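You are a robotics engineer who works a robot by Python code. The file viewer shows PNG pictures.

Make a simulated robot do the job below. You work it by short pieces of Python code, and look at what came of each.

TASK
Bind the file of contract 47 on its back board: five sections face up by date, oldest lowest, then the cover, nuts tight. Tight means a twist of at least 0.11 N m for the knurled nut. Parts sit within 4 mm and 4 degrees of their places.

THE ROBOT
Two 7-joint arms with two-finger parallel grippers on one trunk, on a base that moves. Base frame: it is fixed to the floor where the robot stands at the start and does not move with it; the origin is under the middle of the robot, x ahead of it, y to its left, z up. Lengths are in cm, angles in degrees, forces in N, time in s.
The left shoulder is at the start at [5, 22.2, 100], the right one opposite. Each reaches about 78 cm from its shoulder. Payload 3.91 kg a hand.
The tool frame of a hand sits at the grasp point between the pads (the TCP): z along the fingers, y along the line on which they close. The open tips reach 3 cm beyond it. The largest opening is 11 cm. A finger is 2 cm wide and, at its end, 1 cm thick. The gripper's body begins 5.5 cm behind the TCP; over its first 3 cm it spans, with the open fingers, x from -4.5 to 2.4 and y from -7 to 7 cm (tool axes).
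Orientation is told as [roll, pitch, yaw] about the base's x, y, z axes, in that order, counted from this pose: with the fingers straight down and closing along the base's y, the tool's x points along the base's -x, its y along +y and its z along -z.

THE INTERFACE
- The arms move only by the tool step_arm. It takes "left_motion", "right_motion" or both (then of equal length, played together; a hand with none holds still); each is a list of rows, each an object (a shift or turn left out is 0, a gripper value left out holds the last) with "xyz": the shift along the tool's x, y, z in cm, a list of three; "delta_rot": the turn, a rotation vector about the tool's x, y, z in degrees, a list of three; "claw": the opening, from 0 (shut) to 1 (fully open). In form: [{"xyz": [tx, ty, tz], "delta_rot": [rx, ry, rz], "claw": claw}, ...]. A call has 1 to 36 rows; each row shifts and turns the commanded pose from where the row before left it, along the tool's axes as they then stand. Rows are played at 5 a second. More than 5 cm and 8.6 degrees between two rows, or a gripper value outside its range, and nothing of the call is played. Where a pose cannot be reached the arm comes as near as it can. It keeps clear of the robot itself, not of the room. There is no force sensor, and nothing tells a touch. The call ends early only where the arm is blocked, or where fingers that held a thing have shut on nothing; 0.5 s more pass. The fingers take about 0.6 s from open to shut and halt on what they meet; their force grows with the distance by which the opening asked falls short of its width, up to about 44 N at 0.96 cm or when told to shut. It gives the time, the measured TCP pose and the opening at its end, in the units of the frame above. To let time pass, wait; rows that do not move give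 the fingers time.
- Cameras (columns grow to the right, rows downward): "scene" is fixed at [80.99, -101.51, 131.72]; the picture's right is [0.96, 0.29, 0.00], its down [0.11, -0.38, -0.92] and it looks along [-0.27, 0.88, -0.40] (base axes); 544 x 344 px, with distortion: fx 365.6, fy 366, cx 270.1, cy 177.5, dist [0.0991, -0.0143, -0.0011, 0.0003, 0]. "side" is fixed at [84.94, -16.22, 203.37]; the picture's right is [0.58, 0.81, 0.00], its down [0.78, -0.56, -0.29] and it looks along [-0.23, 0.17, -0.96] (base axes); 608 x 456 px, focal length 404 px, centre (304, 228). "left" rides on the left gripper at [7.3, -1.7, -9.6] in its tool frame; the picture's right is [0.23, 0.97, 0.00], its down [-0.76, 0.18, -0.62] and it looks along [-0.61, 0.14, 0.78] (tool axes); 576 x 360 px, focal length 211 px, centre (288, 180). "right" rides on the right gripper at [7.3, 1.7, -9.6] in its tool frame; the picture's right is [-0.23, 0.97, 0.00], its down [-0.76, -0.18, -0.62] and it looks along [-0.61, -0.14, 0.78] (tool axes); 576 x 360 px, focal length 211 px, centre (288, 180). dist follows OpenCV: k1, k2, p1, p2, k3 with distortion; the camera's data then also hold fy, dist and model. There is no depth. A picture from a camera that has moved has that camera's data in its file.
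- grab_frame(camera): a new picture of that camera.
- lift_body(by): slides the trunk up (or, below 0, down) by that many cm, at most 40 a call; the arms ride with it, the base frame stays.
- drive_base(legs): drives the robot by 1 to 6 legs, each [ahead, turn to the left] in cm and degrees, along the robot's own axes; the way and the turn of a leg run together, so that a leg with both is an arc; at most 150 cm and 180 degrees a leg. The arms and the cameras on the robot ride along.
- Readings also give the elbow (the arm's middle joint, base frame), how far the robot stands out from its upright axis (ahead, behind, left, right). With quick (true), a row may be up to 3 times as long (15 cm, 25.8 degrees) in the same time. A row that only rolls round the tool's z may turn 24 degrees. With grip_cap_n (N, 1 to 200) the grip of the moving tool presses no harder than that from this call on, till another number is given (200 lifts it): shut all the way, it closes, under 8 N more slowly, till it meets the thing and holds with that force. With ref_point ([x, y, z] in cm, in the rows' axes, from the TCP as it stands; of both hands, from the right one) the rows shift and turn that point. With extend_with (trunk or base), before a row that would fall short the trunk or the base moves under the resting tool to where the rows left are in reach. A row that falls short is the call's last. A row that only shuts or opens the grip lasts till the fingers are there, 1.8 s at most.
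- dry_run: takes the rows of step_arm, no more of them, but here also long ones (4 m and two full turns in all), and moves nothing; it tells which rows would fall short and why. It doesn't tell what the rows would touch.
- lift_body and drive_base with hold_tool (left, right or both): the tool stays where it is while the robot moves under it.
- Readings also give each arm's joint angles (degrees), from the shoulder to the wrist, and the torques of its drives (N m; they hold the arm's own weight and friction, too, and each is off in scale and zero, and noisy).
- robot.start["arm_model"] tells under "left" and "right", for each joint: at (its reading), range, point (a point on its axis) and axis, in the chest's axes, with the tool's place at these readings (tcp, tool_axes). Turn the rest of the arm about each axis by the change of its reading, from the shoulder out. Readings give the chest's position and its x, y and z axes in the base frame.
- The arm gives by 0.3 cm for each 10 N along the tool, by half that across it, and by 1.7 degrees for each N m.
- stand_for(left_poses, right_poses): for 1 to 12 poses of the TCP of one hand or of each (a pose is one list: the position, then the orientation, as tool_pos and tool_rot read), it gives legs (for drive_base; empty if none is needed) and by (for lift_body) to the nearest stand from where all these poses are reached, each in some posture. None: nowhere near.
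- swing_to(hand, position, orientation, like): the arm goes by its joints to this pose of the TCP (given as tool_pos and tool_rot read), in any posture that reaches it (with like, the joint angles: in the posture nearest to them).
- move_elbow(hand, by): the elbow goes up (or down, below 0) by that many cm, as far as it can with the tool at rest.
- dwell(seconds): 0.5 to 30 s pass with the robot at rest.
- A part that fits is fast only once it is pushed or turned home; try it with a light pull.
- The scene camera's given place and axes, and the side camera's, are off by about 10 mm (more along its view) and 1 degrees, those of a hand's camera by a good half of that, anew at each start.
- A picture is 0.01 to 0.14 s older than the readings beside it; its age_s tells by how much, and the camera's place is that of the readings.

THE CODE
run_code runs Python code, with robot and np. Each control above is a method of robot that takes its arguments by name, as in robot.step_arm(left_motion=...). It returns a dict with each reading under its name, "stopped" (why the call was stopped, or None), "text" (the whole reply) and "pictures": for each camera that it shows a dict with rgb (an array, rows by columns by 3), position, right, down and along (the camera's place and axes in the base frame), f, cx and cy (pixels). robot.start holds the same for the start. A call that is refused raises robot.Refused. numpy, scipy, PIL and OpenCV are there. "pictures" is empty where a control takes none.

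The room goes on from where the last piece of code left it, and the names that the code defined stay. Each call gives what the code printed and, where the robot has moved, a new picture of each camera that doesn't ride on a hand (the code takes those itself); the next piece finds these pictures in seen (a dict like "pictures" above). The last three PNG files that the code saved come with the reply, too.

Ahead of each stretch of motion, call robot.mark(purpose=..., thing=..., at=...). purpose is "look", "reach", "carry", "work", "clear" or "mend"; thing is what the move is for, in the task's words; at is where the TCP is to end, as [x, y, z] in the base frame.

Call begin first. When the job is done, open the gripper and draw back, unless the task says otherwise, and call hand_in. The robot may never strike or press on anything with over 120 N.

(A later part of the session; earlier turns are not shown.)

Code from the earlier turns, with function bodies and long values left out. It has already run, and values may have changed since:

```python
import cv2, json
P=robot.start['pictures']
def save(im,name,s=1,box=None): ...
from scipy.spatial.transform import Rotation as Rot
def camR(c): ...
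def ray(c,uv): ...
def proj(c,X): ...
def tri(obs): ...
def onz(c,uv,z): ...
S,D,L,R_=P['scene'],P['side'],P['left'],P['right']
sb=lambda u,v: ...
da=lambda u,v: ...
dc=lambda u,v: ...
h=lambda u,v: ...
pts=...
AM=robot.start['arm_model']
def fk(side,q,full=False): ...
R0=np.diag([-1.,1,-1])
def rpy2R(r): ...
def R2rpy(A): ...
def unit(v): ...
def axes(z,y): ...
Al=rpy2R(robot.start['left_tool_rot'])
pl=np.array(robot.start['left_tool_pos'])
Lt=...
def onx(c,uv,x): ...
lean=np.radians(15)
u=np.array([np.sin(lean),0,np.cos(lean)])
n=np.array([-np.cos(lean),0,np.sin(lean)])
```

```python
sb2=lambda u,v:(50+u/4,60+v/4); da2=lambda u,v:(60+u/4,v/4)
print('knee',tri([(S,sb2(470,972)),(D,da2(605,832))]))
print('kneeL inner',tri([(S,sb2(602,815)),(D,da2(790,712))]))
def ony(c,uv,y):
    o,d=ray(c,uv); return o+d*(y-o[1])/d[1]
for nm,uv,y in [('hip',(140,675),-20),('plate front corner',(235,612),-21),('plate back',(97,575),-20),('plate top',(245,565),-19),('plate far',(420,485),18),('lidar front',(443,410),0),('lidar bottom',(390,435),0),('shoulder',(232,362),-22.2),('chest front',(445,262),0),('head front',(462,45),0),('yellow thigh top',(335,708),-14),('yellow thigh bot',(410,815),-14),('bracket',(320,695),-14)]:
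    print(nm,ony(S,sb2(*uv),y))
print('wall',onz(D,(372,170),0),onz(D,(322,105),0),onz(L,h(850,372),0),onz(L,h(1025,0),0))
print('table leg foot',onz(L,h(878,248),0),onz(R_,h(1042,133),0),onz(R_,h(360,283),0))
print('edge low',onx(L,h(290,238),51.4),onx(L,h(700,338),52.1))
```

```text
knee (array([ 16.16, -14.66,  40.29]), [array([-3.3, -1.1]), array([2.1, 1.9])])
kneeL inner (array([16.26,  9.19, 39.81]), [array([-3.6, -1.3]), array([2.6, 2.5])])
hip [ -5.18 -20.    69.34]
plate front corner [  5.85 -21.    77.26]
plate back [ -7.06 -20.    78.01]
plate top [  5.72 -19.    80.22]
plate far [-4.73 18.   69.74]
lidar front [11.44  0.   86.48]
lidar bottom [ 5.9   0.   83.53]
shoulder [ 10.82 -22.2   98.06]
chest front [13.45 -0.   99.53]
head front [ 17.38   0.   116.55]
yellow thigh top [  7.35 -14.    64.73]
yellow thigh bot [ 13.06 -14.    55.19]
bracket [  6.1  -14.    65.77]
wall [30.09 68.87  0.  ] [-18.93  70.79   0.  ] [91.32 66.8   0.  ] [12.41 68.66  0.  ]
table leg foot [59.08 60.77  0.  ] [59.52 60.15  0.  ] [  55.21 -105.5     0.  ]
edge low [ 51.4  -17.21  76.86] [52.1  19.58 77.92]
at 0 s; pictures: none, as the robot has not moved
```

```python
# clean kinematic model at zero pose
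def zero_axes(side):
    m=AM[side]; Rm=np.eye(3); out=[]
    for i in range(7):
        a=unit(m['axis'][i]); out.append(np.round(Rm@a))
        Rm=Rm@Rot.from_rotvec(a*np.radians(-m['at'][i])).as_matrix()
    return np.array(out)
ZA={s:zero_axes(s) for s in AM}; print(ZA)
def rod(a,t):
    K=np.array([[0,-a[2],a[1]],[a[2],0,-a[0]],[-a[1],a[0],0]]); return np.eye(3)+np.sin(t)*K+(1-np.cos(t))*K@K
def FK(side,q):
    a=ZA[side]; t=np.radians(q); sh=np.array([5,22.22 if side=='left' else -22.22,0])
    R3=rod(a[0],t[0])@rod(a[1],t[1])@rod(a[2],t[2]); el=sh+R3@np.array([2,0,-29.77])
    R4=R3@rod(a[3],t[3]); wr=el+R4@np.array([-2,0,-28.8])
    R7=R4@rod(a[4],t[4])@rod(a[5],t[5])@rod(a[6],t[6])
    return wr+R7@np.array([0,0,-19.]),R7@R0,sh,el,wr
RNG={s:np.array(AM[s]['range']) for s in AM}
wrap=lambda x:(x+180)%360-180
def IKall(side,p,A,psis=np.arange(-180,180,10)):
    a=ZA[side]; sh=np.array([5,22.22 if side=='left' else -22.22,0]); w=p-19*A[:,2]-sh; d=np.linalg.norm(w)
    l1=np.hypot(2,29.77); l2=np.hypot(2,28.8)
    if d>l1+l2: return []
    bend=np.arccos(np.clip((d*d-l1*l1-l2*l2)/(2*l1*l2),-1,1)); q4=bend+np.arctan(2/29.77)+np.arctan(2/28.8)
    Re=rod(a[3],q4); w0=np.array([2,0,-29.77])+Re@np.array([-2,0,-28.8])
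    ax=np.cross(w0,w); Rb=rod(unit(ax),np.arctan2(np.linalg.norm(ax),w0@w)); out=[]
    for ps in psis:
        R3=rod(w/d,np.radians(ps))@Rb
        e=np.degrees([np.arctan2(R3[0,2],R3[2,2]),-np.arcsin(np.clip(R3[1,2],-1,1)),np.arctan2(R3[1,0],R3[1,1])]) # YXZ
        W=(R3@Re).T@A@R0
        if abs(a[5][1])>0.5: f=np.degrees([np.arctan2(W[1,2],W[0,2]),np.arccos(np.clip(W[2,2],-1,1)),np.arctan2(W[2,1],-W[2,0])])
        else: f=np.degrees([np.arctan2(W[0,2],-W[1,2]),np.arccos(np.clip(W[2,2],-1,1)),np.arctan2(W[2,0],W[2,1])])
        for ee in (e,np.array([e[0]+180,180-e[1],e[2]+180])):
            for ff in (f,np.array([f[0]+180,-f[1],f[2]+180])):
                q=wrap(np.array([ee[0]*a[0][1],ee[1]*a[1][0],ee[2]*a[2][2],np.degrees(q4),ff[0]*a[4][2],ff[1]*a[5].sum(),ff[2]*a[6][2]]))
                mg=min((q-RNG[side][:,0]).min(),(RNG[side][:,1]-q).min())
                if mg>-0.5: out.append((q,mg,sh+R3@np.array([2,0,-29.77]),ps))
    return out
q=np.array([20,30,10,70,20,-40,30.]); T,A,*_=FK('right',q); print(T,fk('right',q)[0])
s=IKall('right',T,A); print(len(s),[np.abs(FK('right',x[0])[0]-T).max().round(3)+np.abs(FK('right',x[0])[1]-A).max().round(3) for x in s[:4]])
def dbox(P_,lo,hi):
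    c=(np.array(lo)+hi)/2; hh=(np.array(hi)-lo)/2; d=np.abs(P_-c)-hh
    return np.linalg.norm(np.maximum(d,0),axis=-1)+np.minimum(d.max(-1),0)
def dseg(P_,a,b):
    a=np.array(a,float);b=np.array(b,float); t=np.clip((P_-a)@(b-a)/((b-a)@(b-a)),0,1); return np.linalg.norm(P_-a-t[:,None]*(b-a),axis=1)
def dbody(P_):
    return np.min([dbox(P_,[-14,-19,-25],[5,19,-20]),dbox(P_,[-14,-18,-39],[0,18,-25]),dseg(P_,[-7,-13,-32],[10,-13,-65])-6,dseg(P_,[-7,13,-32],[10,13,-65])-6,
      dseg(P_,[-5,0,-20],[-5,0,-5])-6,dseg(P_,[6,0,-12],[6,0,-5])-6,dseg(P_,[5,-12,0],[5,12,0])-7,dbox(P_,[-2,-8,10],[17,8,38])],0)
GP=np.array([[x,y,z] for x in(-4.5,2.4) for y in(-6,0,6) for z in(-6.5,-11)]+[[9,0,-10]])
def selfclear(p,A,el):
    wr=p-19*A[:,2]; t=np.linspace(0,1,6)[:,None]
    return min((dbody(np.vstack([el+t*(wr-el),wr+5*A[:,2]]))-4.5).min(),dbody(p+GP@A.T).min())
def toC(st,p,A):
    Rz=rod([0,0,1],np.radians(st[2])); return Rz.T@(np.array(p,float)-[st[0],st[1],st[3]]),Rz.T@A
def best(side,st,p,A):
    pc,Ac=toC(st,p,A); s=IKall(side,pc,Ac,np.arange(-180,180,15))
    if not s: return -9,None
    sc=[min(m/3,selfclear(pc,Ac,el),(q[3]-20)/5) for q,m,el,_ in s]; i=int(np.argmax(sc)); return sc[i],s[i][0]
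import time; t0=time.time(); res=[]
sgn=-1; Ar=axes([0,1,0],sgn*n); Ap=axes([1,0,0],[0,0,sgn])
for hd in (0,15,30,45,60):
  for sx in (40,43,46):
    for sy in (-16,-12,-8,-4,0,4,8):
      for cz in (104,110,116,122):
        o=rod([0,0,1],np.radians(hd))@[5,-22.2,0]; st=(sx-o[0],sy-o[1],hd,cz)
        sc=[]
        for p,A in [([51.5,-6,82.5],Ap),([98,19,115],Ar),([56,-6,90],Ap),([68,15,91.5],Ar),([95,20,103.5],Ar)]:
            sc.append(best('right',st,p,A)[0])
            if sc[-1]<1: break
        res.append((min(sc),hd,sx,sy,cz,np.round(st[:2],1),np.round(sc,1)))
res.sort(key=lambda r:-r[0])
for r in res[:25]: print(r)
print(time.time()-t0)
```

```text
{'left': array([[ 0., -1.,  0.],
       [ 1.,  0., -0.],
       [ 0.,  0.,  1.],
       [-0., -1.,  0.],
       [ 0.,  0.,  1.],
       [-0., -1.,  0.],
       [-0.,  0.,  1.]]), 'right': array([[ 0., -1.,  0.],
       [-1.,  0.,  0.],
       [-0., -0., -1.],
       [-0., -1.,  0.],
       [ 0., -0., -1.],
       [-0., -1., -0.],
       [ 0.,  0., -1.]])}
[ 57.5  -53.02 -32.33] [ 57.49 -53.03 -32.31]
40 [np.float64(0.0), np.float64(0.0), np.float64(0.0), np.float64(0.0)]
(np.float64(6.100527619885781), 0, 46, 4, 122, array([41. , 26.2]), array([ 6.1,  8.1,  7. , 12.7,  8.2]))
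(np.float64(5.0698201038967), 0, 43, 4, 122, array([38. , 26.2]), array([ 7. ,  5.1,  8.1, 14.2,  5.4]))
(np.float64(4.844546077992096), 0, 43, 0, 122, array([38. , 22.2]), array([ 4.8,  5.2,  5.2, 13.7,  5.5]))
(np.float64(4.738855585143142), 0, 43, 4, 116, array([38. , 26.2]), array([ 7.1,  5.6,  4.7, 10.5,  7.2]))
(np.float64(4.703437087524341), 0, 46, 0, 122, array([41. , 22.2]), array([ 4.7,  8.2,  4.8, 12.1,  8.3]))
(np.float64(4.584435128224811), 0, 46, 4, 116, array([41. , 26.2]), array([5.9, 8.5, 4.6, 8.9, 9.7]))
(np.float64(4.530791571644772), 0, 43, 8, 122, array([38. , 30.2]), array([ 6.7,  4.5,  5.5, 15.1,  5. ]))
(np.float64(4.491652556438908), 0, 46, 0, 116, array([41. , 22.2]), array([4.8, 8.6, 4.5, 8.3, 9.8]))
(np.float64(4.370576293432587), 0, 46, 8, 122, array([41. , 30.2]), array([ 5.5,  7.7,  4.4, 13.6,  7.9]))
(np.float64(4.2440055684125655), 15, 43, 4, 122, array([32.4, 24.1]), array([ 5.9,  5.1,  4.2, 14.2,  5.4]))
(np.float64(4.224207471251191), 15, 43, 8, 122, array([32.4, 28.1]), array([ 5.7,  4.5,  4.2, 15.1,  5. ]))
(np.float64(3.892631217124991), 0, 43, 0, 116, array([38. , 22.2]), array([ 4.7,  5.7,  3.9, 10. ,  7.3]))
(np.float64(3.7286719612106225), 15, 46, 8, 122, array([35.4, 28.1]), array([ 5. ,  7.7,  3.7, 13.6,  7.9]))
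(np.float64(3.584875353177632), 15, 46, 4, 116, array([35.4, 24.1]), array([4.9, 8.5, 3.6, 8.9, 9.7]))
(np.float64(3.1266615580165062), 30, 43, 4, 122, array([27.6, 20.7]), array([ 3.1,  5.1,  3.6, 13.3,  5.5]))
(np.float64(2.9885929446316006), 15, 46, 4, 122, array([35.4, 24.1]), array([ 4.7,  8.1,  3. , 12.7,  8.2]))
(np.float64(2.7013438379897443), 0, 46, 8, 110, array([41. , 30.2]), array([ 3.3,  7.9,  2.7,  6.7, 10.3]))
(np.float64(2.279040263399262), 0, 43, 8, 110, array([38. , 30.2]), array([4.1, 4.8, 2.3, 8.4, 7.9]))
(np.float64(2.1789947530983067), 15, 43, 0, 122, array([32.4, 20.1]), array([ 2.2,  5.2,  3.6, 13.7,  5.5]))
(np.float64(2.0658615749530327), 30, 46, 8, 122, array([30.6, 24.7]), array([ 2.9,  7.7,  2.1, 10.5,  7.9]))
(np.float64(2.0206958431294835), 15, 46, 0, 122, array([35.4, 20.1]), array([ 2. ,  8.2,  2.3, 12.1,  8.3]))
(np.float64(1.784997615798531), 15, 43, 0, 116, array([32.4, 20.1]), array([ 1.8,  5.7,  3. , 10. ,  7.3]))
(np.float64(1.6465596061059198), 15, 43, 8, 116, array([32.4, 28.1]), array([ 2.9,  5.1,  1.6, 11.4,  6.9]))
(np.float64(1.6306773204103324), 30, 46, 4, 122, array([30.6, 20.7]), array([ 1.6,  8.1,  2.1, 12.1,  8.2]))
(np.float64(1.5819472153472134), 30, 46, 4, 116, array([30.6, 20.7]), array([1.6, 8.5, 1.6, 8.9, 9.7]))
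3.2454171180725098
at 0 s; pictures: none, as the robot has not moved
```

```python
ST=(33,22.5,12,121)
MNT={'left':(np.array([7.3,-1.7,-9.6]),np.array([[0.2268,0.9739,0],[-0.7615,0.1773,-0.6235],[-0.6072,0.1414,0.7818]]).T),
     'right':(np.array([7.3,1.7,-9.6]),np.array([[-0.2268,0.9739,0],[-0.7615,-0.1773,-0.6235],[-0.6072,-0.1414,0.7818]]).T)}
MNT={k:(v[0],Rot.from_matrix(v[1]).as_matrix()) for k,v in MNT.items()}
def mkcam(pos,Rm,like):
    c={k:v for k,v in like.items()}; c.update(position=np.array(pos),right=Rm[:,0],down=Rm[:,1],along=Rm[:,2]); return c
def handcam(side,p,A): return mkcam(p+A@MNT[side][0],A@MNT[side][1],dict(f=211.3,cx=288,cy=180))
posts=np.array([[67.6,3,84.3],[75.6,2.9,84.3]])
GPo=np.vstack([GP,[[x,y,z] for x in(-1,1) for y in(-7,7) for z in (3,-5.5)]])
rng=np.random.default_rng(0)
def evalobs(v):
    p=v[:3]; A=Rot.from_rotvec(v[3:]).as_matrix(); W=p+GPo@A.T
    if W[:,0].max()>59 or W[:,1].min()<12.5 or W[:,2].min()<84: return None
    c=handcam('left',p,A); T=np.vstack([posts+[0,0,2],posts-[0,0,4]])
    if ((T-c['position'])@c['along']).min()<5: return None
    uv=proj(c,T)
    if uv[:,1].min()<15 or uv[:,0].min()<30 or uv[:,0].max()>545: return None
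    ok=(uv[:,1]<112)|((uv[:,0]>205)&(uv[:,0]<360)&(uv[:,1]<230))|((uv[:,0]>205)&(uv[:,1]<155))|((uv[:,0]<130)&(uv[:,1]<140))
    if not ok.all(): return None
    d=c['position']-posts[1]
    if d[2]/np.linalg.norm(d)<np.sin(np.radians(33)): return None
    J=np.array([proj(c,posts[1]+e)-proj(c,posts[1]) for e in np.eye(3)]); sv=np.linalg.svd(J)[1]
    pc,Ac=toC(ST,p,A); bq=None;bs=0
    for q,m,el,_ in IKall('left',pc,Ac,np.arange(-180,180,15)):
        ew=rod([0,0,1],np.radians(ST[2]))@el+[ST[0],ST[1],ST[3]]
        s=min(m/3,selfclear(pc,Ac,el))
        if s>max(3.5,bs) and ew[1]<57 and ew[0]<56: bq=(q,ew);bs=s
    if bq is None: return None
    return np.sqrt(sv[0]*sv[1]),v,bq,uv,c['position'],bs
res=[]
for i in range(60000):
    z=unit(np.array([.5,-.6,-.5])+rng.normal(size=3)*.4); A=axes(z,rng.normal(size=3))
    r=evalobs(np.r_[rng.uniform([48,14,86],[57,24,104]),Rot.from_matrix(A).as_rotvec()])
    if r: res.append(r)
res.sort(key=lambda r:-r[0]); print(len(res))
for r in res[:14]:
    A=Rot.from_rotvec(r[1][3:]).as_matrix(); print(round(r[0],1),r[1][:3],'z',A[:,2],'x',A[:,0],'q',r[2][0].round(),'el',r[2][1].round(),'cam',r[4].round(),r[3][:2].round().ravel(),round(r[5],1))
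for sgn in (1,-1):
    Ar=axes([0,1,0],sgn*n); Ap=axes([1,0,0],[0,0,sgn])
    for p,A in [([56,-6,83],Ap),([68,20,91.5],Ar),([95,20,103.5],Ar),([73,20,110],Ar),([68,-10,93],Ar)]:
        pc,Ac=toC(ST,p,A); s=IKall('right',pc,Ac)
        for b in (1,-1):
            ss=[(min(m/3,selfclear(pc,Ac,el)),q) for q,m,el,_ in s if q[5]*b>0]
            if ss: x=max(ss,key=lambda t:t[0]); print(sgn,p,b,round(x[0],1),x[1].round(),len(ss))
```

```text
0
1 [56, -6, 83] 1 5.3 [-33.  57. -60. 104.  82.  93.  48.] 18
1 [56, -6, 83] -1 5.3 [ -33.   57.  -60.  104.  -98.  -93. -132.] 16
1 [68, 20, 91.5] 1 13.1 [ 39.  60. -88. 105.  13.  39.  45.] 16
1 [68, 20, 91.5] -1 13.1 [ -8.  36. -19. 105. 125. -54. -83.] 14
1 [95, 20, 103.5] 1 14.9 [ 74.  35. -97.  47.  10.  67.  82.] 26
1 [95, 20, 103.5] -1 12.3 [ 51.  25. -29.  47. 127. -76. -75.] 26
1 [73, 20, 110] 1 7.7 [  97.   69. -122.  121.   29.   33.   60.] 18
1 [73, 20, 110] -1 7.7 [ 19.  58. -28. 121. 137. -38. -58.] 16
1 [68, -10, 93] 1 8.1 [-11.  80. -37.  75.   1.  91.  56.] 13
1 [68, -10, 93] -1 4.9 [ -24.   51.   16.   75.  144. -100.  -94.] 8
-1 [56, -6, 83] 1 5.3 [ -33.   57.  -60.  104.   82.   93. -132.] 18
-1 [56, -6, 83] -1 5.3 [-33.  57. -60. 104. -98. -93.  48.] 16
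-1 [68, 20, 91.5] 1 13.1 [  24.   59.  -69.  105.   -3.   38. -122.] 16
-1 [68, 20, 91.5] -1 13.1 [ -8.  36. -19. 105. 125. -54.  97.] 14
-1 [95, 20, 103.5] 1 14.9 [ 74.  35. -97.  47.  10.  67. -98.] 26
-1 [95, 20, 103.5] -1 12.3 [ 51.  25. -29.  47. 127. -76. 105.] 26
-1 [73, 20, 110] 1 7.7 [  97.   69. -122.  121.   29.   33. -120.] 18
-1 [73, 20, 110] -1 7.7 [ 19.  58. -28. 121. 137. -38. 122.] 16
-1 [68, -10, 93] 1 8.1 [ -11.   80.  -37.   75.    1.   91. -124.] 13
-1 [68, -10, 93] -1 4.9 [ -24.   51.   16.   75.  144. -100.   86.] 8
at 0 s; pictures: none, as the robot has not moved
```

```python
from scipy.optimize import minimize
def obsinfo(v):
    p=v[:3]; A=Rot.from_rotvec(v[3:]/10).as_matrix(); W=p+GPo@A.T
    pen=max(0,W[:,0].max()-59)+max(0,12-W[:,1].min())+max(0,84-W[:,2].min())
    c=handcam('left',p,A); T=np.vstack([posts+[0,0,2],posts-[0,0,4]])
    if ((T-c['position'])@c['along']).min()<5: return 1e3,None
    uv=proj(c,T)
    lim=np.interp(uv[:,0],[0,60,150,180,205,206,360,361,420,500,576],[200,195,130,110,110,200,200,152,170,250,250])
    pen+=(np.maximum(0,15-uv[:,1]).sum()+np.maximum(0,40-uv[:,0]).sum()+np.maximum(0,uv[:,0]-535).sum()+np.maximum(0,uv[:,1]-lim).sum())/20
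    d=c['position']-posts[1]; pen+=max(0,32-np.degrees(np.arcsin(d[2]/np.linalg.norm(d))))/2
    J=np.array([proj(c,posts[1]+e)-proj(c,posts[1]) for e in np.eye(3)]); sv=np.linalg.svd(J)[1]
    pc,Ac=toC(ST,p,A); bs=(30,None,None)
    for q,m,el,_ in IKall('left',pc,Ac,np.arange(-180,180,15)):
        ew=rod([0,0,1],np.radians(ST[2]))@el+[ST[0],ST[1],ST[3]]
        s=max(0,3-m/3)+max(0,3.5-selfclear(pc,Ac,el))+max(0,ew[1]-57)+max(0,ew[0]-58)
        if s<bs[0]: bs=(s,q.round(),ew.round())
    return 3*(pen+bs[0])-np.sqrt(sv[0]*sv[1]),(round(pen+bs[0],2),p,'z',A[:,2],'x',A[:,0],bs[1],bs[2],'cam',c['position'].round(),uv[:2].round().ravel())
cand=[]
for i in range(1500):
    z=unit(np.array([.5,-.6,-.4])+rng.normal(size=3)*.3); A=axes(z,rng.normal(size=3))
    v=np.r_[rng.uniform([50,15,86],[56,24,100]),10*Rot.from_matrix(A).as_rotvec()]; cand.append((obsinfo(v)[0],v))
cand.sort(key=lambda t:t[0]); OB=[]
for s,v in cand[:10]:
    r=minimize(lambda v:obsinfo(v)[0],v,method='Nelder-Mead',options=dict(maxfev=400,initial_simplex=np.vstack([v,v+1.5*np.eye(6)])))
    OB.append(r.x); print(round(r.fun,1),*obsinfo(r.x)[1])
```

```text
-11.7 0.0 [51.3  22.54 95.58] z [-0.13 -0.91 -0.38] x [ 0.08 -0.39  0.92] [ -6.  18. -34. 131.  73. -81. 130.] [30. 53. 92.] cam [ 55.  28. 106.] [129.  42.  40.  15.]
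-13.3 0.0 [51.89 15.73 94.54] z [ 0.01 -0.94 -0.34] x [ 0.22 -0.33  0.92] [  2.  21. -55. 127.  61. -56. 147.] [34. 54. 93.] cam [ 55.  23. 104.] [135.  59.  41.  15.]
-13.2 0.0 [51.94 16.28 92.46] z [ 0.   -0.9  -0.43] x [ 0.08 -0.43  0.9 ] [  2.  20. -55. 126.  57. -60. 140.] [34. 54. 93.] cam [ 54.  22. 103.] [135.  47.  40.  15.]
-7.4 1.45 [54.43 18.11 94.2 ] z [ 0.01 -0.18 -0.98] x [ 0.68  0.73 -0.12] [  48.   -0.  -81.  120.   53. -106.  -37.] [ 56.  48. 101.] cam [ 58.  26. 103.] [448. 157. 535. 124.]
-12.8 0.0 [51.14 16.89 95.19] z [-0.   -0.95 -0.31] x [ 0.23 -0.3   0.92] [  1.  23. -54. 129.  64. -55. 145.] [33. 56. 93.] cam [ 54.  24. 105.] [131.  58.  40.  15.]
-13.3 0.0 [52.03 16.15 95.87] z [ 0.02 -0.98 -0.22] x [ 0.34 -0.2   0.92] [  1.  22. -53. 127.  70. -51. 146.] [33. 55. 93.] cam [ 56.  24. 104.] [132.  68.  40.  15.]
-6.1 2.33 [54.25 19.46 94.81] z [ 0.08 -0.31 -0.95] x [ 0.87  0.48 -0.09] [ 48.   8. -82. 129.  49. -98. -54.] [ 55.  52. 101.] cam [ 59.  27. 103.] [452.  95. 535.  28.]
-13.3 0.0 [51.8  15.11 91.58] z [ 0.06 -0.8  -0.6 ] x [-0.05 -0.61  0.79] [ 18.  21. -73. 128.  39. -61. 158.] [41. 56. 94.] cam [ 53.  18. 103.] [132.  36.  40.  15.]
-6.4 1.78 [54.81 18.74 93.04] z [ 0.12 -0.11 -0.99] x [0.74 0.67 0.02] [  57.   -1.  -91.  121.   53. -101.  -35.] [ 58.  48. 105.] cam [ 58.  26. 102.] [454. 161. 535. 118.]
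-13.3 0.0 [52.06 16.37 96.08] z [ 0.02 -0.98 -0.19] x [ 0.36 -0.17  0.92] [ -0.  23. -53. 126.  73. -50. 145.] [32. 55. 93.] cam [ 56.  25. 104.] [131.  69.  40.  15.]
at 0 s; pictures: none, as the robot has not moved
```

```python
from scipy import ndimage as ndi
poly=np.array([(0,600),(40,565),(145,510),(183,510),(365,350),(402,346),(452,293),(497,298),(498,375),(365,582),(1005,668),(912,455),(945,398),(980,403),(1015,468),(1050,483),(1180,665),(1240,700),(1390,900),(0,900)])/2.5
mk=np.ones((360,576),np.uint8); cv2.fillPoly(mk,[poly.astype(np.int32)],0); mk=np.pad(mk,300)
sdL=ndi.distance_transform_edt(mk)-ndi.distance_transform_edt(1-mk)
lab=np.array([[71+4.43*i,y,100.5+1.9*i] for i in (0,2,5) for y in (20,34,49)])
pO=np.array([51.5,17.5,95]); AO=axes([0.13,-0.91,-0.4],np.cross([0.13,-0.91,-0.4],[0.17,-0.37,0.91]))
print(obsinfo(np.r_[pO,10*Rot.from_matrix(AO).as_rotvec()]))
q1=np.array([2,21,-55,127,61,-58,143.])
s=IKall('left',np.array([36.2,17.9,-6.2]),R0)
for x in s: print(x[0].round(),x[2].round())
q0=np.array([115,45,-100,115,115,-100,75.])
def lookcost(q,v=False):
    p,A,sh,el,wr=FK('left',q); c=handcam('left',p+[0,0,121],A)
    if ((lab-c['position'])@c['along']).min()<5: return 1e3
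    uv=proj(c,lab); sd=ndi.map_coordinates(sdL,[uv[:,1]+300,uv[:,0]+300],order=1,mode='nearest')
    a=proj(c,lab+u)-uv; b=proj(c,lab+[0,1,0])-uv; hres=np.abs(a[:,0]*b[:,1]-a[:,1]*b[:,0])/np.linalg.norm(b,axis=1)
    W=p+[0,0,121]+GPo@A.T
    pen=np.maximum(0,6-sd).sum()/10+max(0,W[:,0].max()-66)+np.maximum(0,RNG['left'][:,0]+10-q).sum()+np.maximum(0,q-RNG['left'][:,1]+10).sum()
    if v: print(q.round(),p+[0,0,121],'z',A[:,2],'x',A[:,0],'cam',c['position'],round(pen,2),hres.min().round(1),el.round())
    return pen-hres.min()+0.012*(np.linalg.norm(q-q0)+np.linalg.norm(q-q1))
cand=sorted([(lookcost(q),tuple(q)) for q in (q0+q1)/2+rng.normal(size=(6000,7))*30])
LK=[]
for s_,q in cand[:6]:
    q=np.array(q); r=minimize(lookcost,q,method='Nelder-Mead',options=dict(maxfev=1500,initial_simplex=np.vstack([q,q+10*np.eye(7)]))); print(round(r.fun,2),end=' '); lookcost(r.x,True); LK.append((r.fun,r.x))
```

```text
(np.float64(-7.676711452303785), (np.float64(0.89), array([51.5, 17.5, 95. ]), 'z', array([ 0.13, -0.91, -0.4 ]), 'x', array([ 0.17, -0.38,  0.91]), array([ -1.,  24., -56., 134.,  48., -55., 152.]), array([32., 56., 93.]), 'cam', array([ 53.,  24., 105.]), array([172.,  56., 102.,  22.])))
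[  95.   48.  -69.  117.  105. -110.   73.] [26. 43.  3.]
[  95.   48.  -69.  117.  -75.  110. -107.] [26. 43.  3.]
[ 107.   50.  -84.  117.  109. -102.   70.] [25. 44.  6.]
[ 107.   50.  -84.  117.  -71.  102. -110.] [25. 44.  6.]
[120.  49. -99. 117. 114. -93.  67.] [23. 44. 10.]
[ 120.   49.  -99.  117.  -66.   93. -113.] [23. 44. 10.]
[-60. 131.  81. 117. 114. -93.  67.] [23. 44. 10.]
[ -60.  131.   81.  117.  -66.   93. -113.] [23. 44. 10.]
[ 132.   47. -114.  117.  119.  -86.   63.] [22. 43. 14.]
[ 132.   47. -114.  117.  -61.   86. -117.] [22. 43. 14.]
[-48. 133.  66. 117. 119. -86.  63.] [22. 43. 14.]
[ -48.  133.   66.  117.  -61.   86. -117.] [22. 43. 14.]
[ 143.   43. -127.  117.  124.  -78.   58.] [20. 41. 18.]
[ 143.   43. -127.  117.  -56.   78. -122.] [20. 41. 18.]
[-37. 137.  53. 117. 124. -78.  58.] [20. 41. 18.]
[ -37.  137.   53.  117.  -56.   78. -122.] [20. 41. 18.]
[ 151.   37. -137.  117.  131.  -71.   53.] [18. 39. 21.]
[ 151.   37. -137.  117.  -49.   71. -127.] [18. 39. 21.]
[-29. 143.  43. 117. 131. -71.  53.] [18. 39. 21.]
[ -29.  143.   43.  117.  -49.   71. -127.] [18. 39. 21.]
[ 157.   31. -146.  117.  138.  -65.   46.] [17. 36. 23.]
[ 157.   31. -146.  117.  -42.   65. -134.] [17. 36. 23.]
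-2.73 [ 76.  59. -57.  86.  86. -62.  81.] [ 59.63  30.92 114.96] z [ 0.65 -0.37 -0.67] x [-0.52 -0.86 -0.03] cam [ 50.57  27.59 122.39] 0.0 5.1 [22. 47. -3.]
-2.58 [ 79.  61. -60.  89.  86. -57.  92.] [ 59.45  30.45 117.03] z [ 0.71 -0.37 -0.61] x [-0.42 -0.91  0.06] cam [ 50.58  26.99 124.63] 0.0 4.9 [21. 47. -2.]
-2.09 [ 96.  44. -79.  88.  68. -67.  39.] [ 62.24  21.19 117.98] z [ 0.7  -0.13 -0.7 ] x [-0.7   0.06 -0.71] cam [ 50.16  21.21 119.56] 0.0 4.8 [28. 42.  3.]
-2.58 [ 84.  65. -65.  83. 105. -61.  73.] [ 57.46  33.68 117.46] z [ 0.61 -0.49 -0.62] x [-0.56 -0.82  0.11] cam [ 48.53  31.88 125.54] 0.0 5.0 [19. 49. -1.]
-2.27 [ 65.  52. -29.  83.  74. -77.  79.] [ 59.45  35.07 118.3 ] z [ 0.68 -0.32 -0.66] x [-0.44 -0.9  -0.02] cam [ 50.63  31.07 125.7 ] 0.0 4.8 [23. 45. -6.]
-2.61 [ 58.  50. -57. 103.  32. -66. 125.] [ 59.32  25.41 104.29] z [ 0.79  0.02 -0.61] x [-0.15 -0.96 -0.22] cam [ 51.68  17.72 109.84] 0.0 5.0 [ 23.  44. -10.]
at 0 s; pictures: none, as the robot has not moved
```

```python
state={}
def upd(r,show=('right',)):
    state.update({k:v for k,v in r.items() if k not in('pictures','text')})
    if r.get('stopped'): print('STOPPED',r['stopped'])
    for s in show: print('t',r.get('time'),s,r.get(s+'_tool_pos'),r.get(s+'_tool_rot'),'open',r.get(s+'_opening'),'q',r.get(s+'_joint angles'),'el',r.get(s+'_elbow'))
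    return r
fl=lambda v:[float(x) for x in v]
def cur(s): return np.array(state[s+'_tool_pos'],float),rpy2R(state[s+'_tool_rot'])
qL=min(LK,key=lambda t:t[0])[1]; p,A,*_=FK('left',qL); p=p+[0,0,121]
robot.mark(purpose='reach',thing='sections in the rack',at=robot.start['left_tool_pos'])
r=upd(robot.lift_body(by=21,hold_tool='both'),('left','right')); print(r['text'])
robot.mark(purpose='look',thing='dates on the sections',at=fl(p))
r=upd(robot.swing_to(hand='left',position=fl(p),orientation=fl(R2rpy(A)),like=fl(qL)),('left',))
g=robot.grab_frame(camera='left'); print(g.keys()); print(g['text'])
LOOK=g['pictures']['left']; save(LOOK['rgb'],'a.png',2.5)
```

```text
t 3.5 left [36.12, 17.76, 114.78] [0.1, -0.1, 0.0] open 11.01 q [129.2, 47.7, -109.9, 117.0, 117.3, -88.0, 64.1] el [21.72, 43.1, 133.89]
t 3.5 right [33.67, -6.2, 123.18] [0.2, 0.0, 0.1] open 10.97 q [162.1, 13.5, -132.7, 104.4, -23.1, 74.0, -128.7] el [15.46, -27.81, 148.04]
time: 3.5
left_tool_pos: [36.12, 17.76, 114.78]
left_tool_rot: [0.1, -0.1, 0.0]
left_opening: 11.01
left_joint angles: [129.2, 47.7, -109.9, 117.0, 117.3, -88.0, 64.1]
left_joint torques: [9.44, -2.35, 3.52, -1.96, 0.19, -0.02, -0.01]
left_elbow: [21.72, 43.1, 133.89]
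right_tool_pos: [33.67, -6.2, 123.18]
right_tool_rot: [0.2, 0.0, 0.1]
right_opening: 10.97
right_joint angles: [162.1, 13.5, -132.7, 104.4, -23.1, 74.0, -128.7]
right_joint torques: [8.05, 1.52, 2.49, -5.17, 0.1, 0.09, 0.01]
right_elbow: [15.46, -27.81, 148.04]
trunk travel left (down, up): [-45.2, 3.0]
robot x, y, heading: [-0.02, 0.1, -0.0]
stands out: [40.7, 29.3, 49.6, 34.2]
chest position: [0.09, -0.04, 120.82]
chest axes: [[1.0, 0.0, 0.0001], [0.0, 1.0, 0.0], [-0.0001, 0.0, 1.0]]
t 5.9 left [59.67, 30.83, 114.93] [-48.4, -1.7, 58.9] open 11.01 q [78.5, 59.8, -61.1, 86.0, 87.7, -60.1, 81.2] el [21.58, 47.03, 118.9]
dict_keys(['stopped', 'text', 'taken', 'pictures'])
taken
at 6 s; pictures: scene, side, a.png
```

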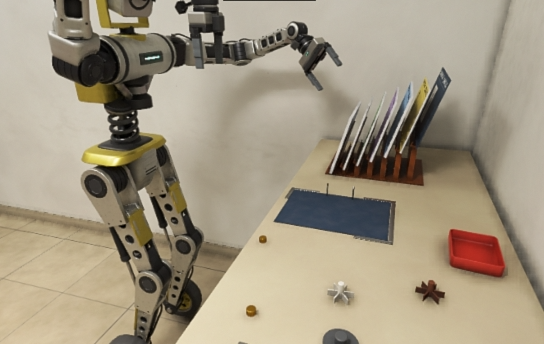

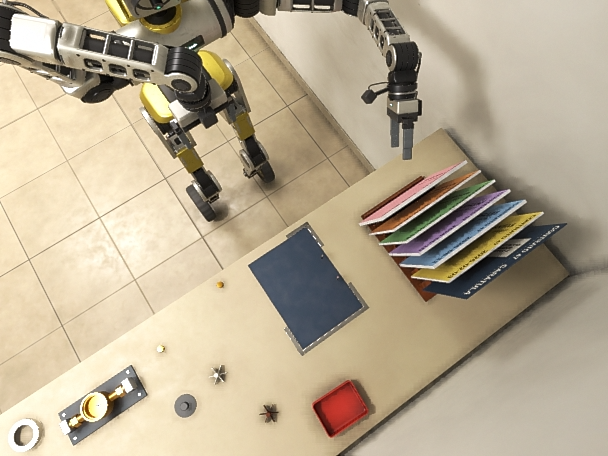

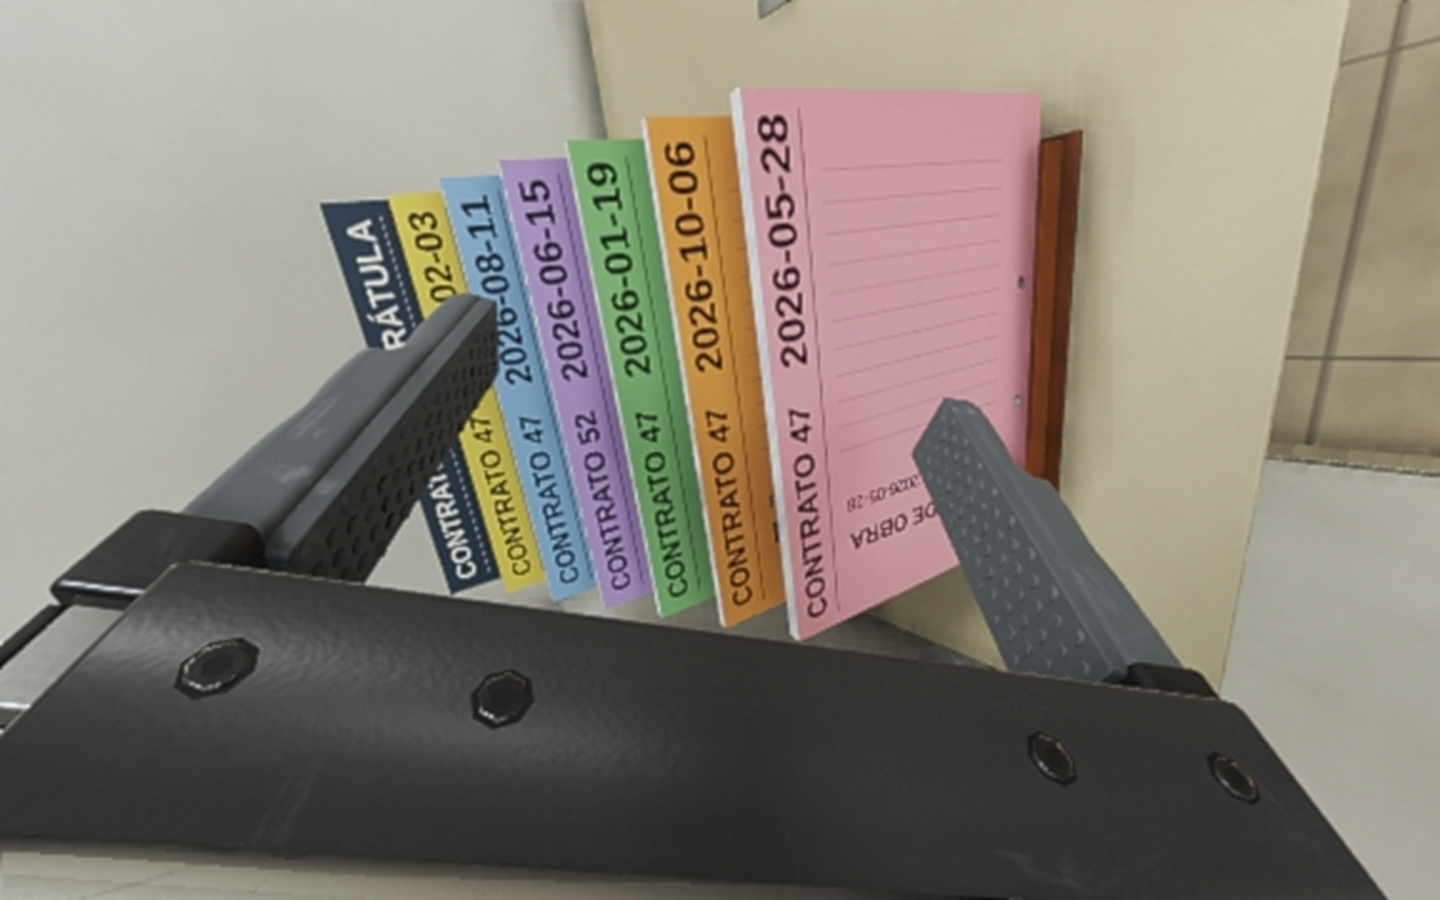

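```python
def grab(cam,k=3):
    ps=[robot.grab_frame(camera=cam)['pictures'][cam] for _ in range(k)]
    c=dict(ps[0]); c['rgb']=np.mean([p['rgb'].astype(np.float32) for p in ps],0); c['name']=cam
    if cam in('left','right'): c['tool']=cur(cam)
    return c
D1=grab('side',6); S1=grab('scene',4); L1=grab('left',3); R1=grab('right',3)
def rect(c,quad,W=1200,H=850):
    M=cv2.getPerspectiveTransform(np.float32(quad)-0.5,np.float32([[0,0],[W,0],[W,H],[0,H]]))
    return cv2.warpPerspective(c['rgb'],M,(W,H),flags=cv2.INTER_LANCZOS4).clip(0,255)
tl,tr,br=np.array([93.76,49.18,110.88]),np.array([93.01,19.46,111.08]),np.array([87.59,19.44,91.27])
quad=proj(D,[tl,tr,br,br+tl-tr])-[2.5,3.3]
a=rect(D1,quad)[:260]
tl,tr,br=np.array([98.8,49.3,114.35]),np.array([98.07,18.75,114.3]),np.array([92.28,18.93,93.35])
b=rect(D1,proj(D,[tl,tr,br,br+tl-tr])-[2.5,3.3])[:260]
save(np.vstack([a,b]),'a.png')
save(np.rot90(L1['rgb'][20:270,110:350],-1),'b.png',5)
save(R1['rgb'],'c.png',2.5)
print(np.abs(LOOK['rgb']-L1['rgb']).mean(), LOOK['position'],L1['position'],handcam('left',*cur('left'))['position'],L1['along'],handcam('left',*cur('left'))['along'])
```

```text
8.732035 [ 50.67  27.69 122.34] [ 50.67  27.69 122.34] [ 50.6   27.51 122.36] [ 0.74  0.28 -0.61] [ 0.74  0.28 -0.61]
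at 6 s; pictures: a.png, b.png, c.png
```

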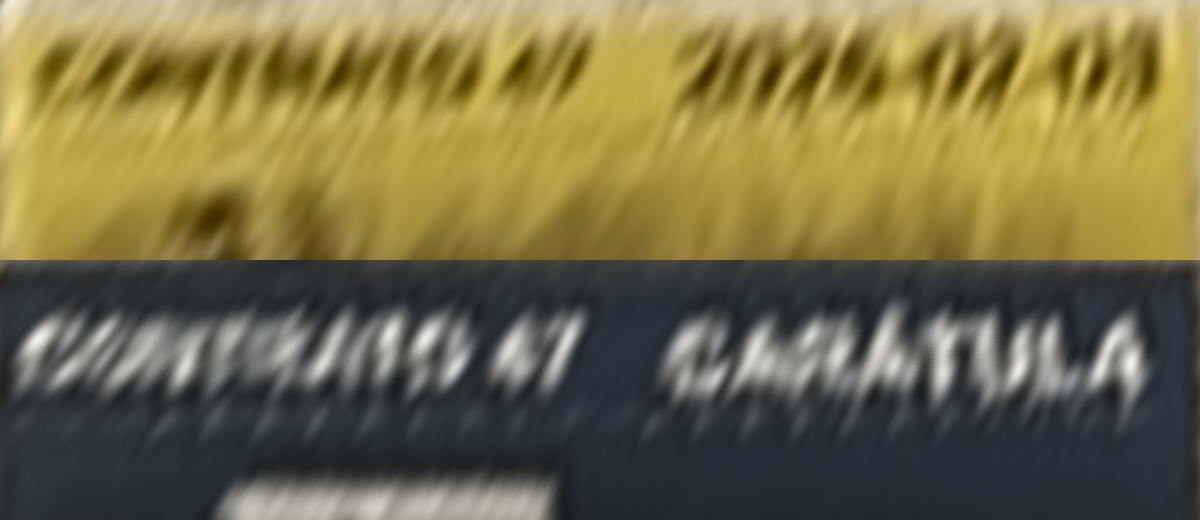

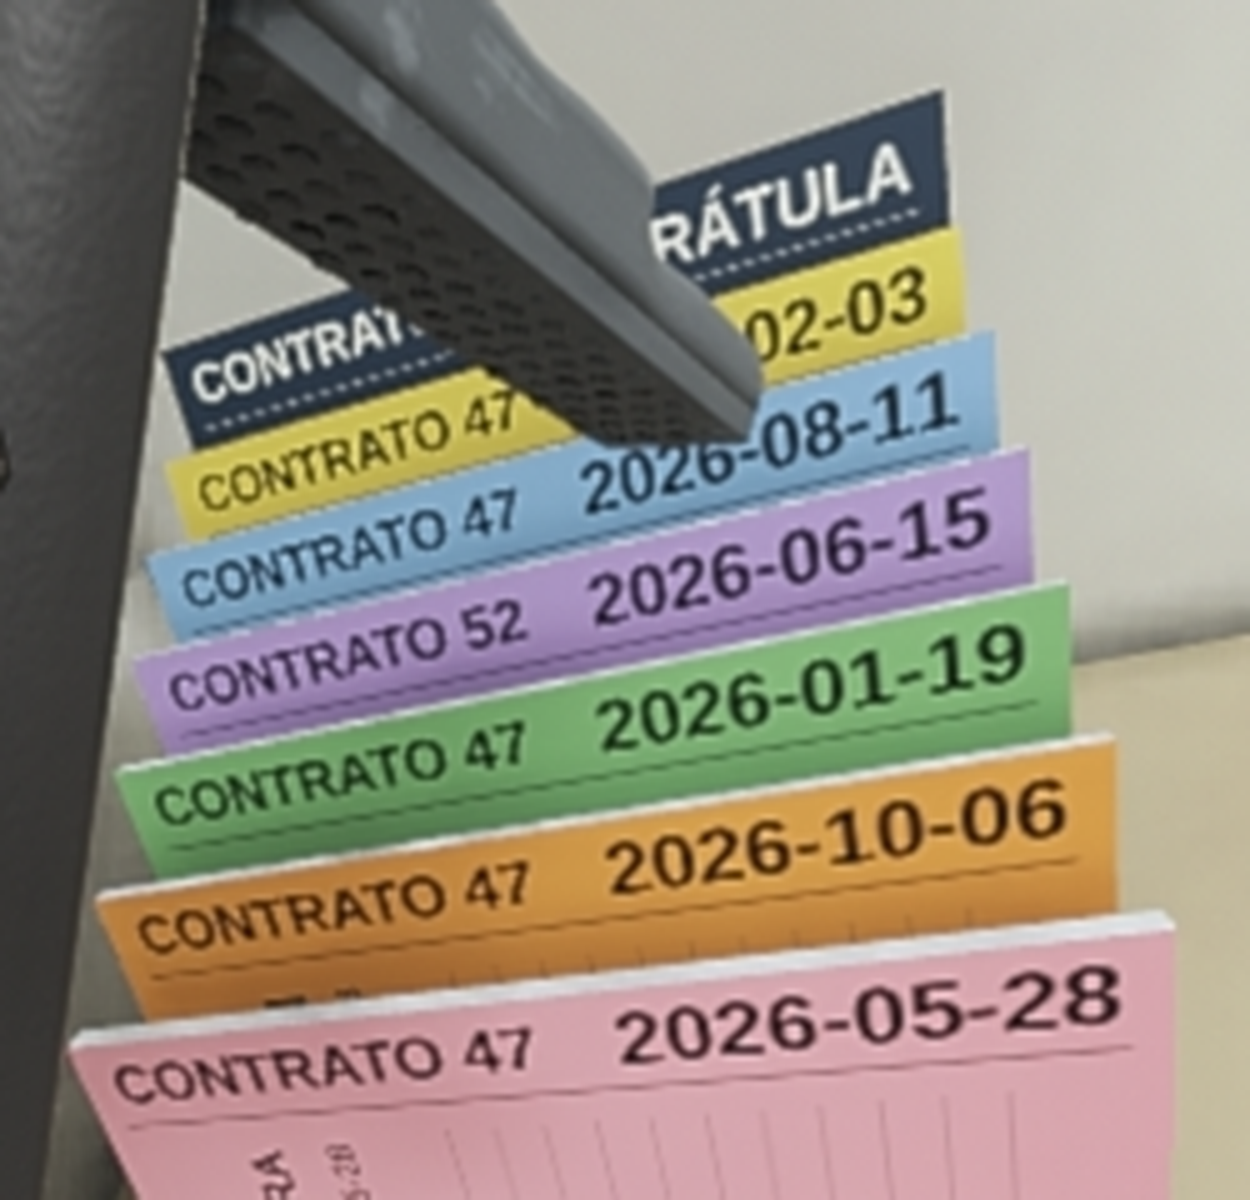

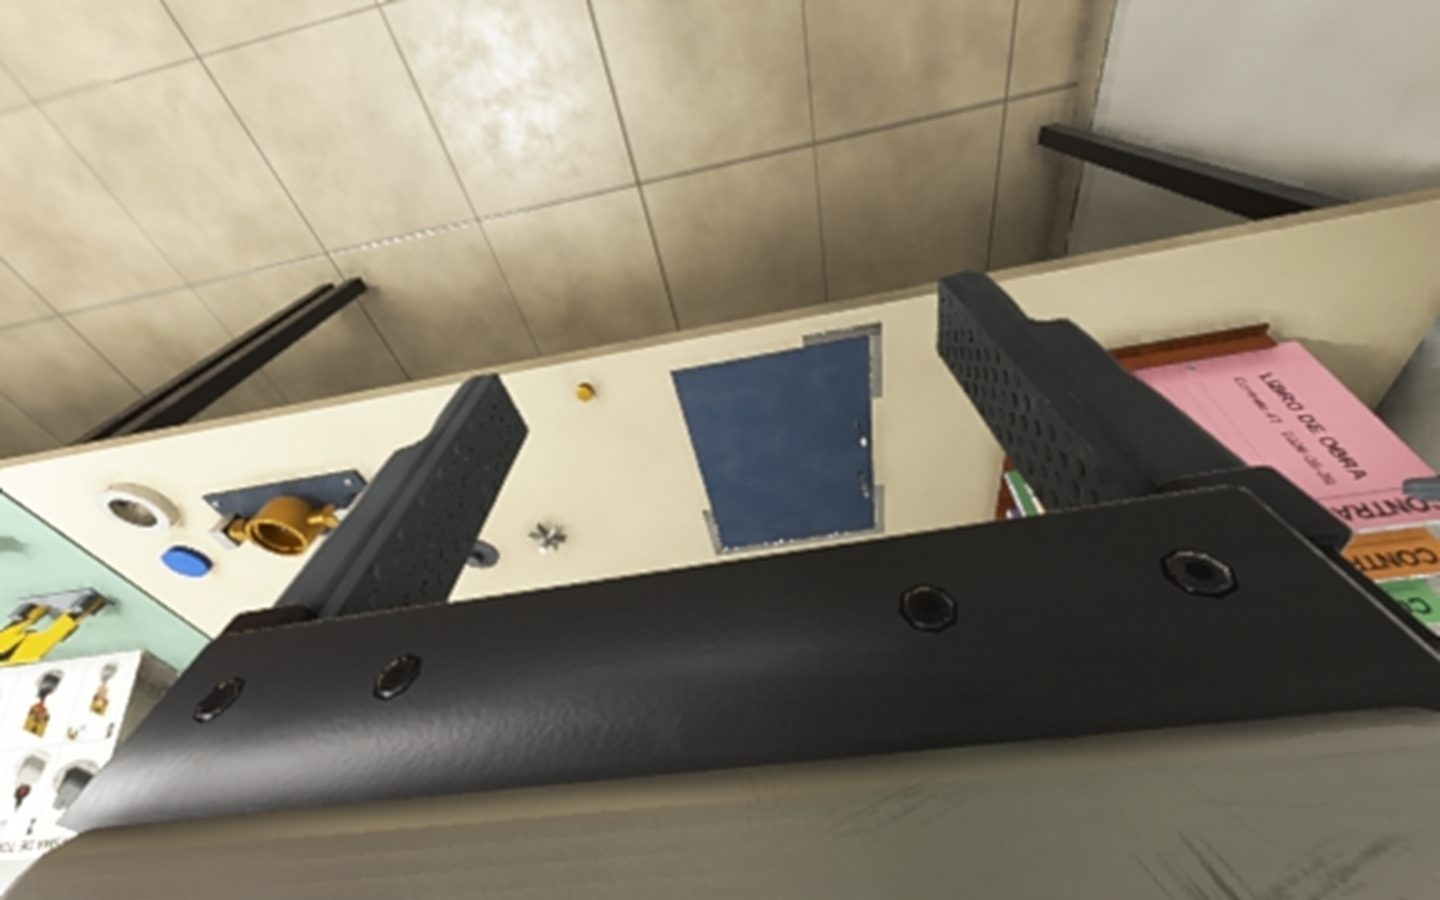

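```python
pO=np.array([52,16.3,94.5]); zO=[0.08,-0.91,-0.40]; AO=axes(zO,np.cross(zO,[0.17,-0.37,0.91]))
print(obsinfo(np.r_[pO,10*Rot.from_matrix(AO).as_rotvec()]))
pc,Ac=toC(ST,pO,AO); s=IKall('left',pc,Ac,np.arange(-180,180,3)); qO=min(s,key=lambda x:np.linalg.norm(x[0]-q1))[0]; print(qO)
qa=np.array(state['left_joint angles'])
yr=np.array([[93.0,y,109.5] for y in (27.5,29,31,33)])
for f in np.arange(0,1.01,0.1):
    q=qa+f*(qO-qa); p,A,sh,el,wr=FK('left',q); c=handcam('left',p+[0,0,121],A); uv=proj(c,yr)
    print(round(f,1),p+[0,0,121],c['position'],uv[0],ndi.map_coordinates(sdL,[uv[:,1]+300,uv[:,0]+300],order=1,mode='nearest'),round(selfclear(p,A,el),1))
```

```text
(np.float64(-9.066290256296686), (np.float64(0.8), array([52. , 16.3, 94.5]), 'z', array([ 0.08, -0.91, -0.4 ]), 'x', array([ 0.17, -0.38,  0.91]), array([  2.,  21., -57., 131.,  51., -57., 151.]), array([33., 55., 93.]), 'cam', array([ 54.,  22., 105.]), array([159.,  57.,  79.,  21.])))
[ -0.68  19.9  -54.4  130.72  51.   -58.71 148.7 ]
0.0 [ 59.67  30.94 114.9 ] [ 50.6   27.61 122.31] [188.3  132.67] [-10.7   -9.38  -4.38   3.87] 27.3
0.1 [ 58.13  25.4  108.29] [ 49.93  22.65 116.86] [131.25 185.3 ] [-25.06 -31.28 -21.89 -12.74] 26.9
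0.2 [ 55.3   20.01 102.28] [ 48.1   17.89 111.87] [ 55.37 249.57] [-39.63 -49.77 -63.04 -76.01] 26.4
0.3 [51.36 14.84 97.14] [ 45.29  13.42 107.61] [-62.63 338.35] [-117.44 -125.07 -136.16 -148.01] 25.5
0.4 [46.57  9.94 93.1 ] [ 41.75   9.3  104.27] [-292.41  490.34] [-385.58 -392.28 -402.15 -412.97] 24.1
0.5 [41.23  5.39 90.31] [ 37.75   5.61 101.98] [-997.32  908.5 ] [-516.14 -516.14 -516.14 -516.14] 21.0
0.6 [35.67  1.25 88.83] [ 33.61   2.41 100.77] [ 21809.56 -11823.72] [-424.26 -424.26 -424.26 -424.26] 17.8
0.7 [30.21 -2.41 88.64] [ 29.6   -0.23 100.61] [1561.48 -474.5 ] [-424.26 -424.26 -424.26 -424.26] 14.1
0.8 [25.17 -5.55 89.66] [ 25.99  -2.27 101.36] [ 972.25 -120.84] [-323.42 -326.98 -331.84 -336.79] 10.2
0.9 [20.79 -8.1  91.69] [ 22.98  -3.67 102.82] [765.3   19.08] [-190.3  -181.85 -171.03 -160.78] 6.2
1.0 [ 17.3  -10.01  94.5 ] [ 20.69  -4.4  104.76] [657.23 103.98] [-82.23 -76.11 -68.28 -60.78] 2.2
at 6 s; pictures: none, as the robot has not moved
```

```python
from scipy.spatial.transform import Slerp
CMD={'left':(FK('left',qL)[0]+[0,0,121],FK('left',qL)[1])}
def rv(A): return np.degrees(Rot.from_matrix(A).as_rotvec())
def Rv(v): return Rot.from_rotvec(np.radians(v)).as_matrix()
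def dense(wps,step=3.5,rstep=7.5,blend=2.0,ease=True):
    """poses of the rows through the waypoints, corners rounded, soft start and end"""
    ps=np.array([w[0] for w in wps],float); Rs=Rot.from_matrix([w[1] for w in wps])
    st=np.broadcast_to(step,(len(wps)-1,))
    d=np.array([max(np.linalg.norm(ps[i+1]-ps[i])/st[i],np.degrees((Rs[i].inv()*Rs[i+1]).magnitude())/rstep,1e-3) for i in range(len(wps)-1)])
    T=np.r_[0,np.cumsum(d)]; sl=Slerp(T,Rs); N=int(np.ceil(T[-1]+blend)); out=[]
    for t in np.linspace(-blend/2,T[-1]+blend/2,N+1)[1:]:
        tt=np.clip(t+np.linspace(-blend/2,blend/2,21),0,T[-1])
        out.append((np.array([np.interp(tt,T,ps[:,k]).mean() for k in range(3)]),sl(tt).mean().as_matrix()))
    return out
def torows(start,poses,claw=None):
    rows=[]; p,A=start
    for i,(p2,A2) in enumerate(poses):
        row={'xyz':fl(A.T@(p2-p)),'delta_rot':fl(rv(A.T@A2))}
        if claw is not None:
            c=claw[i] if hasattr(claw,'__len__') else claw
            if c is not None: row['claw']=float(c)
        rows.append(row); p,A=p2,A2
    return rows
LOG=[]
def play(side,poses,claw=None,**kw):
    rows=torows(CMD[side],poses,claw)
    for i in range(0,len(rows),36):
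        r=upd(robot.step_arm(**{side+'_motion':rows[i:i+36]},**kw),(side,))
        if r['stopped']: print(r['text']); CMD[side]=cur(side); raise RuntimeError('stopped')
    CMD[side]=poses[-1]; p,A=cur(side); LOG.append((side,CMD[side],dict(state)))
    print('  read-cmd',p-CMD[side][0],rv(A@CMD[side][1].T),'chest',state['chest position'],'tq',state[side+'_joint torques'])
    return r
def go(side,wps,claw=None,step=3.5,rstep=7.5,blend=2.0,**kw): return play(side,dense([CMD[side]]+list(wps),step,rstep,blend),claw,**kw)
p,A=CMD['left']; p2=p+[-2,-2,-2]; A2=Rv(15*unit(np.cross(A[:,2],[0,0,1])))@A
c=handcam('left',p2,A2); uv=proj(c,yr); sd=ndi.map_coordinates(sdL,[uv[:,1]+300,uv[:,0]+300],order=1); print(c['position'],uv,sd)
if sd.min()>3:
    robot.mark(purpose='look',thing='dates on the sections',at=fl(p2))
    r=go('left',[(p2,A2)]); print(r['text'],r['pictures'].keys())
    L2=grab('left'); save(np.rot90(L2['rgb'][20:290,130:420],-1),'b.png',4)
```

```text
[ 47.08  26.43 118.52] [[221.33 142.71]
 [222.22 149.95]
 [223.39 159.45]
 [224.54 168.76]] [22.33 23.22 26.16 31.39]
t 7.2 left [57.55, 28.86, 112.99] [-63.0, -2.1, 59.2] open 11.01 q [66.4, 68.2, -59.4, 99.8, 84.5, -36.6, 85.9] el [16.83, 48.95, 117.11]
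  read-cmd [-0.08 -0.06  0.03] [ 0.05  0.23 -0.14] chest [-0.07, -0.06, 121.09] tq [9.25, 2.73, 4.53, 1.82, 0.02, 0.96, 0.03]
time: 7.2
left_tool_pos: [57.55, 28.86, 112.99]
left_tool_rot: [-63.0, -2.1, 59.2]
left_opening: 11.01
left_joint angles: [66.4, 68.2, -59.4, 99.8, 84.5, -36.6, 85.9]
left_joint torques: [9.25, 2.73, 4.53, 1.82, 0.02, 0.96, 0.03]
left_elbow: [16.83, 48.95, 117.11]
right_tool_pos: [33.62, -6.14, 123.22]
right_tool_rot: [0.2, 0.0, 0.1]
right_opening: 10.97
right_joint angles: [162.0, 13.5, -132.8, 104.7, -23.1, 73.6, -128.6]
right_joint torques: [7.82, 1.66, 2.22, -4.8, -0.01, -0.01, 0.0]
right_elbow: [15.34, -27.94, 148.28]
left joints allow a turn about the tool's z of: [260.0, -80.0]
trunk travel left (down, up): [-45.2, 3.0]
robot x, y, heading: [-0.02, 0.1, -0.0]
stands out: [62.8, 29.3, 55.9, 34.2]
chest position: [-0.07, -0.06, 121.09]
chest axes: [[1.0, 0.0, 0.0], [0.0, 1.0, 0.0], [0.0, 0.0, 1.0]] dict_keys([])
at 7 s; pictures: scene, side, b.png
```

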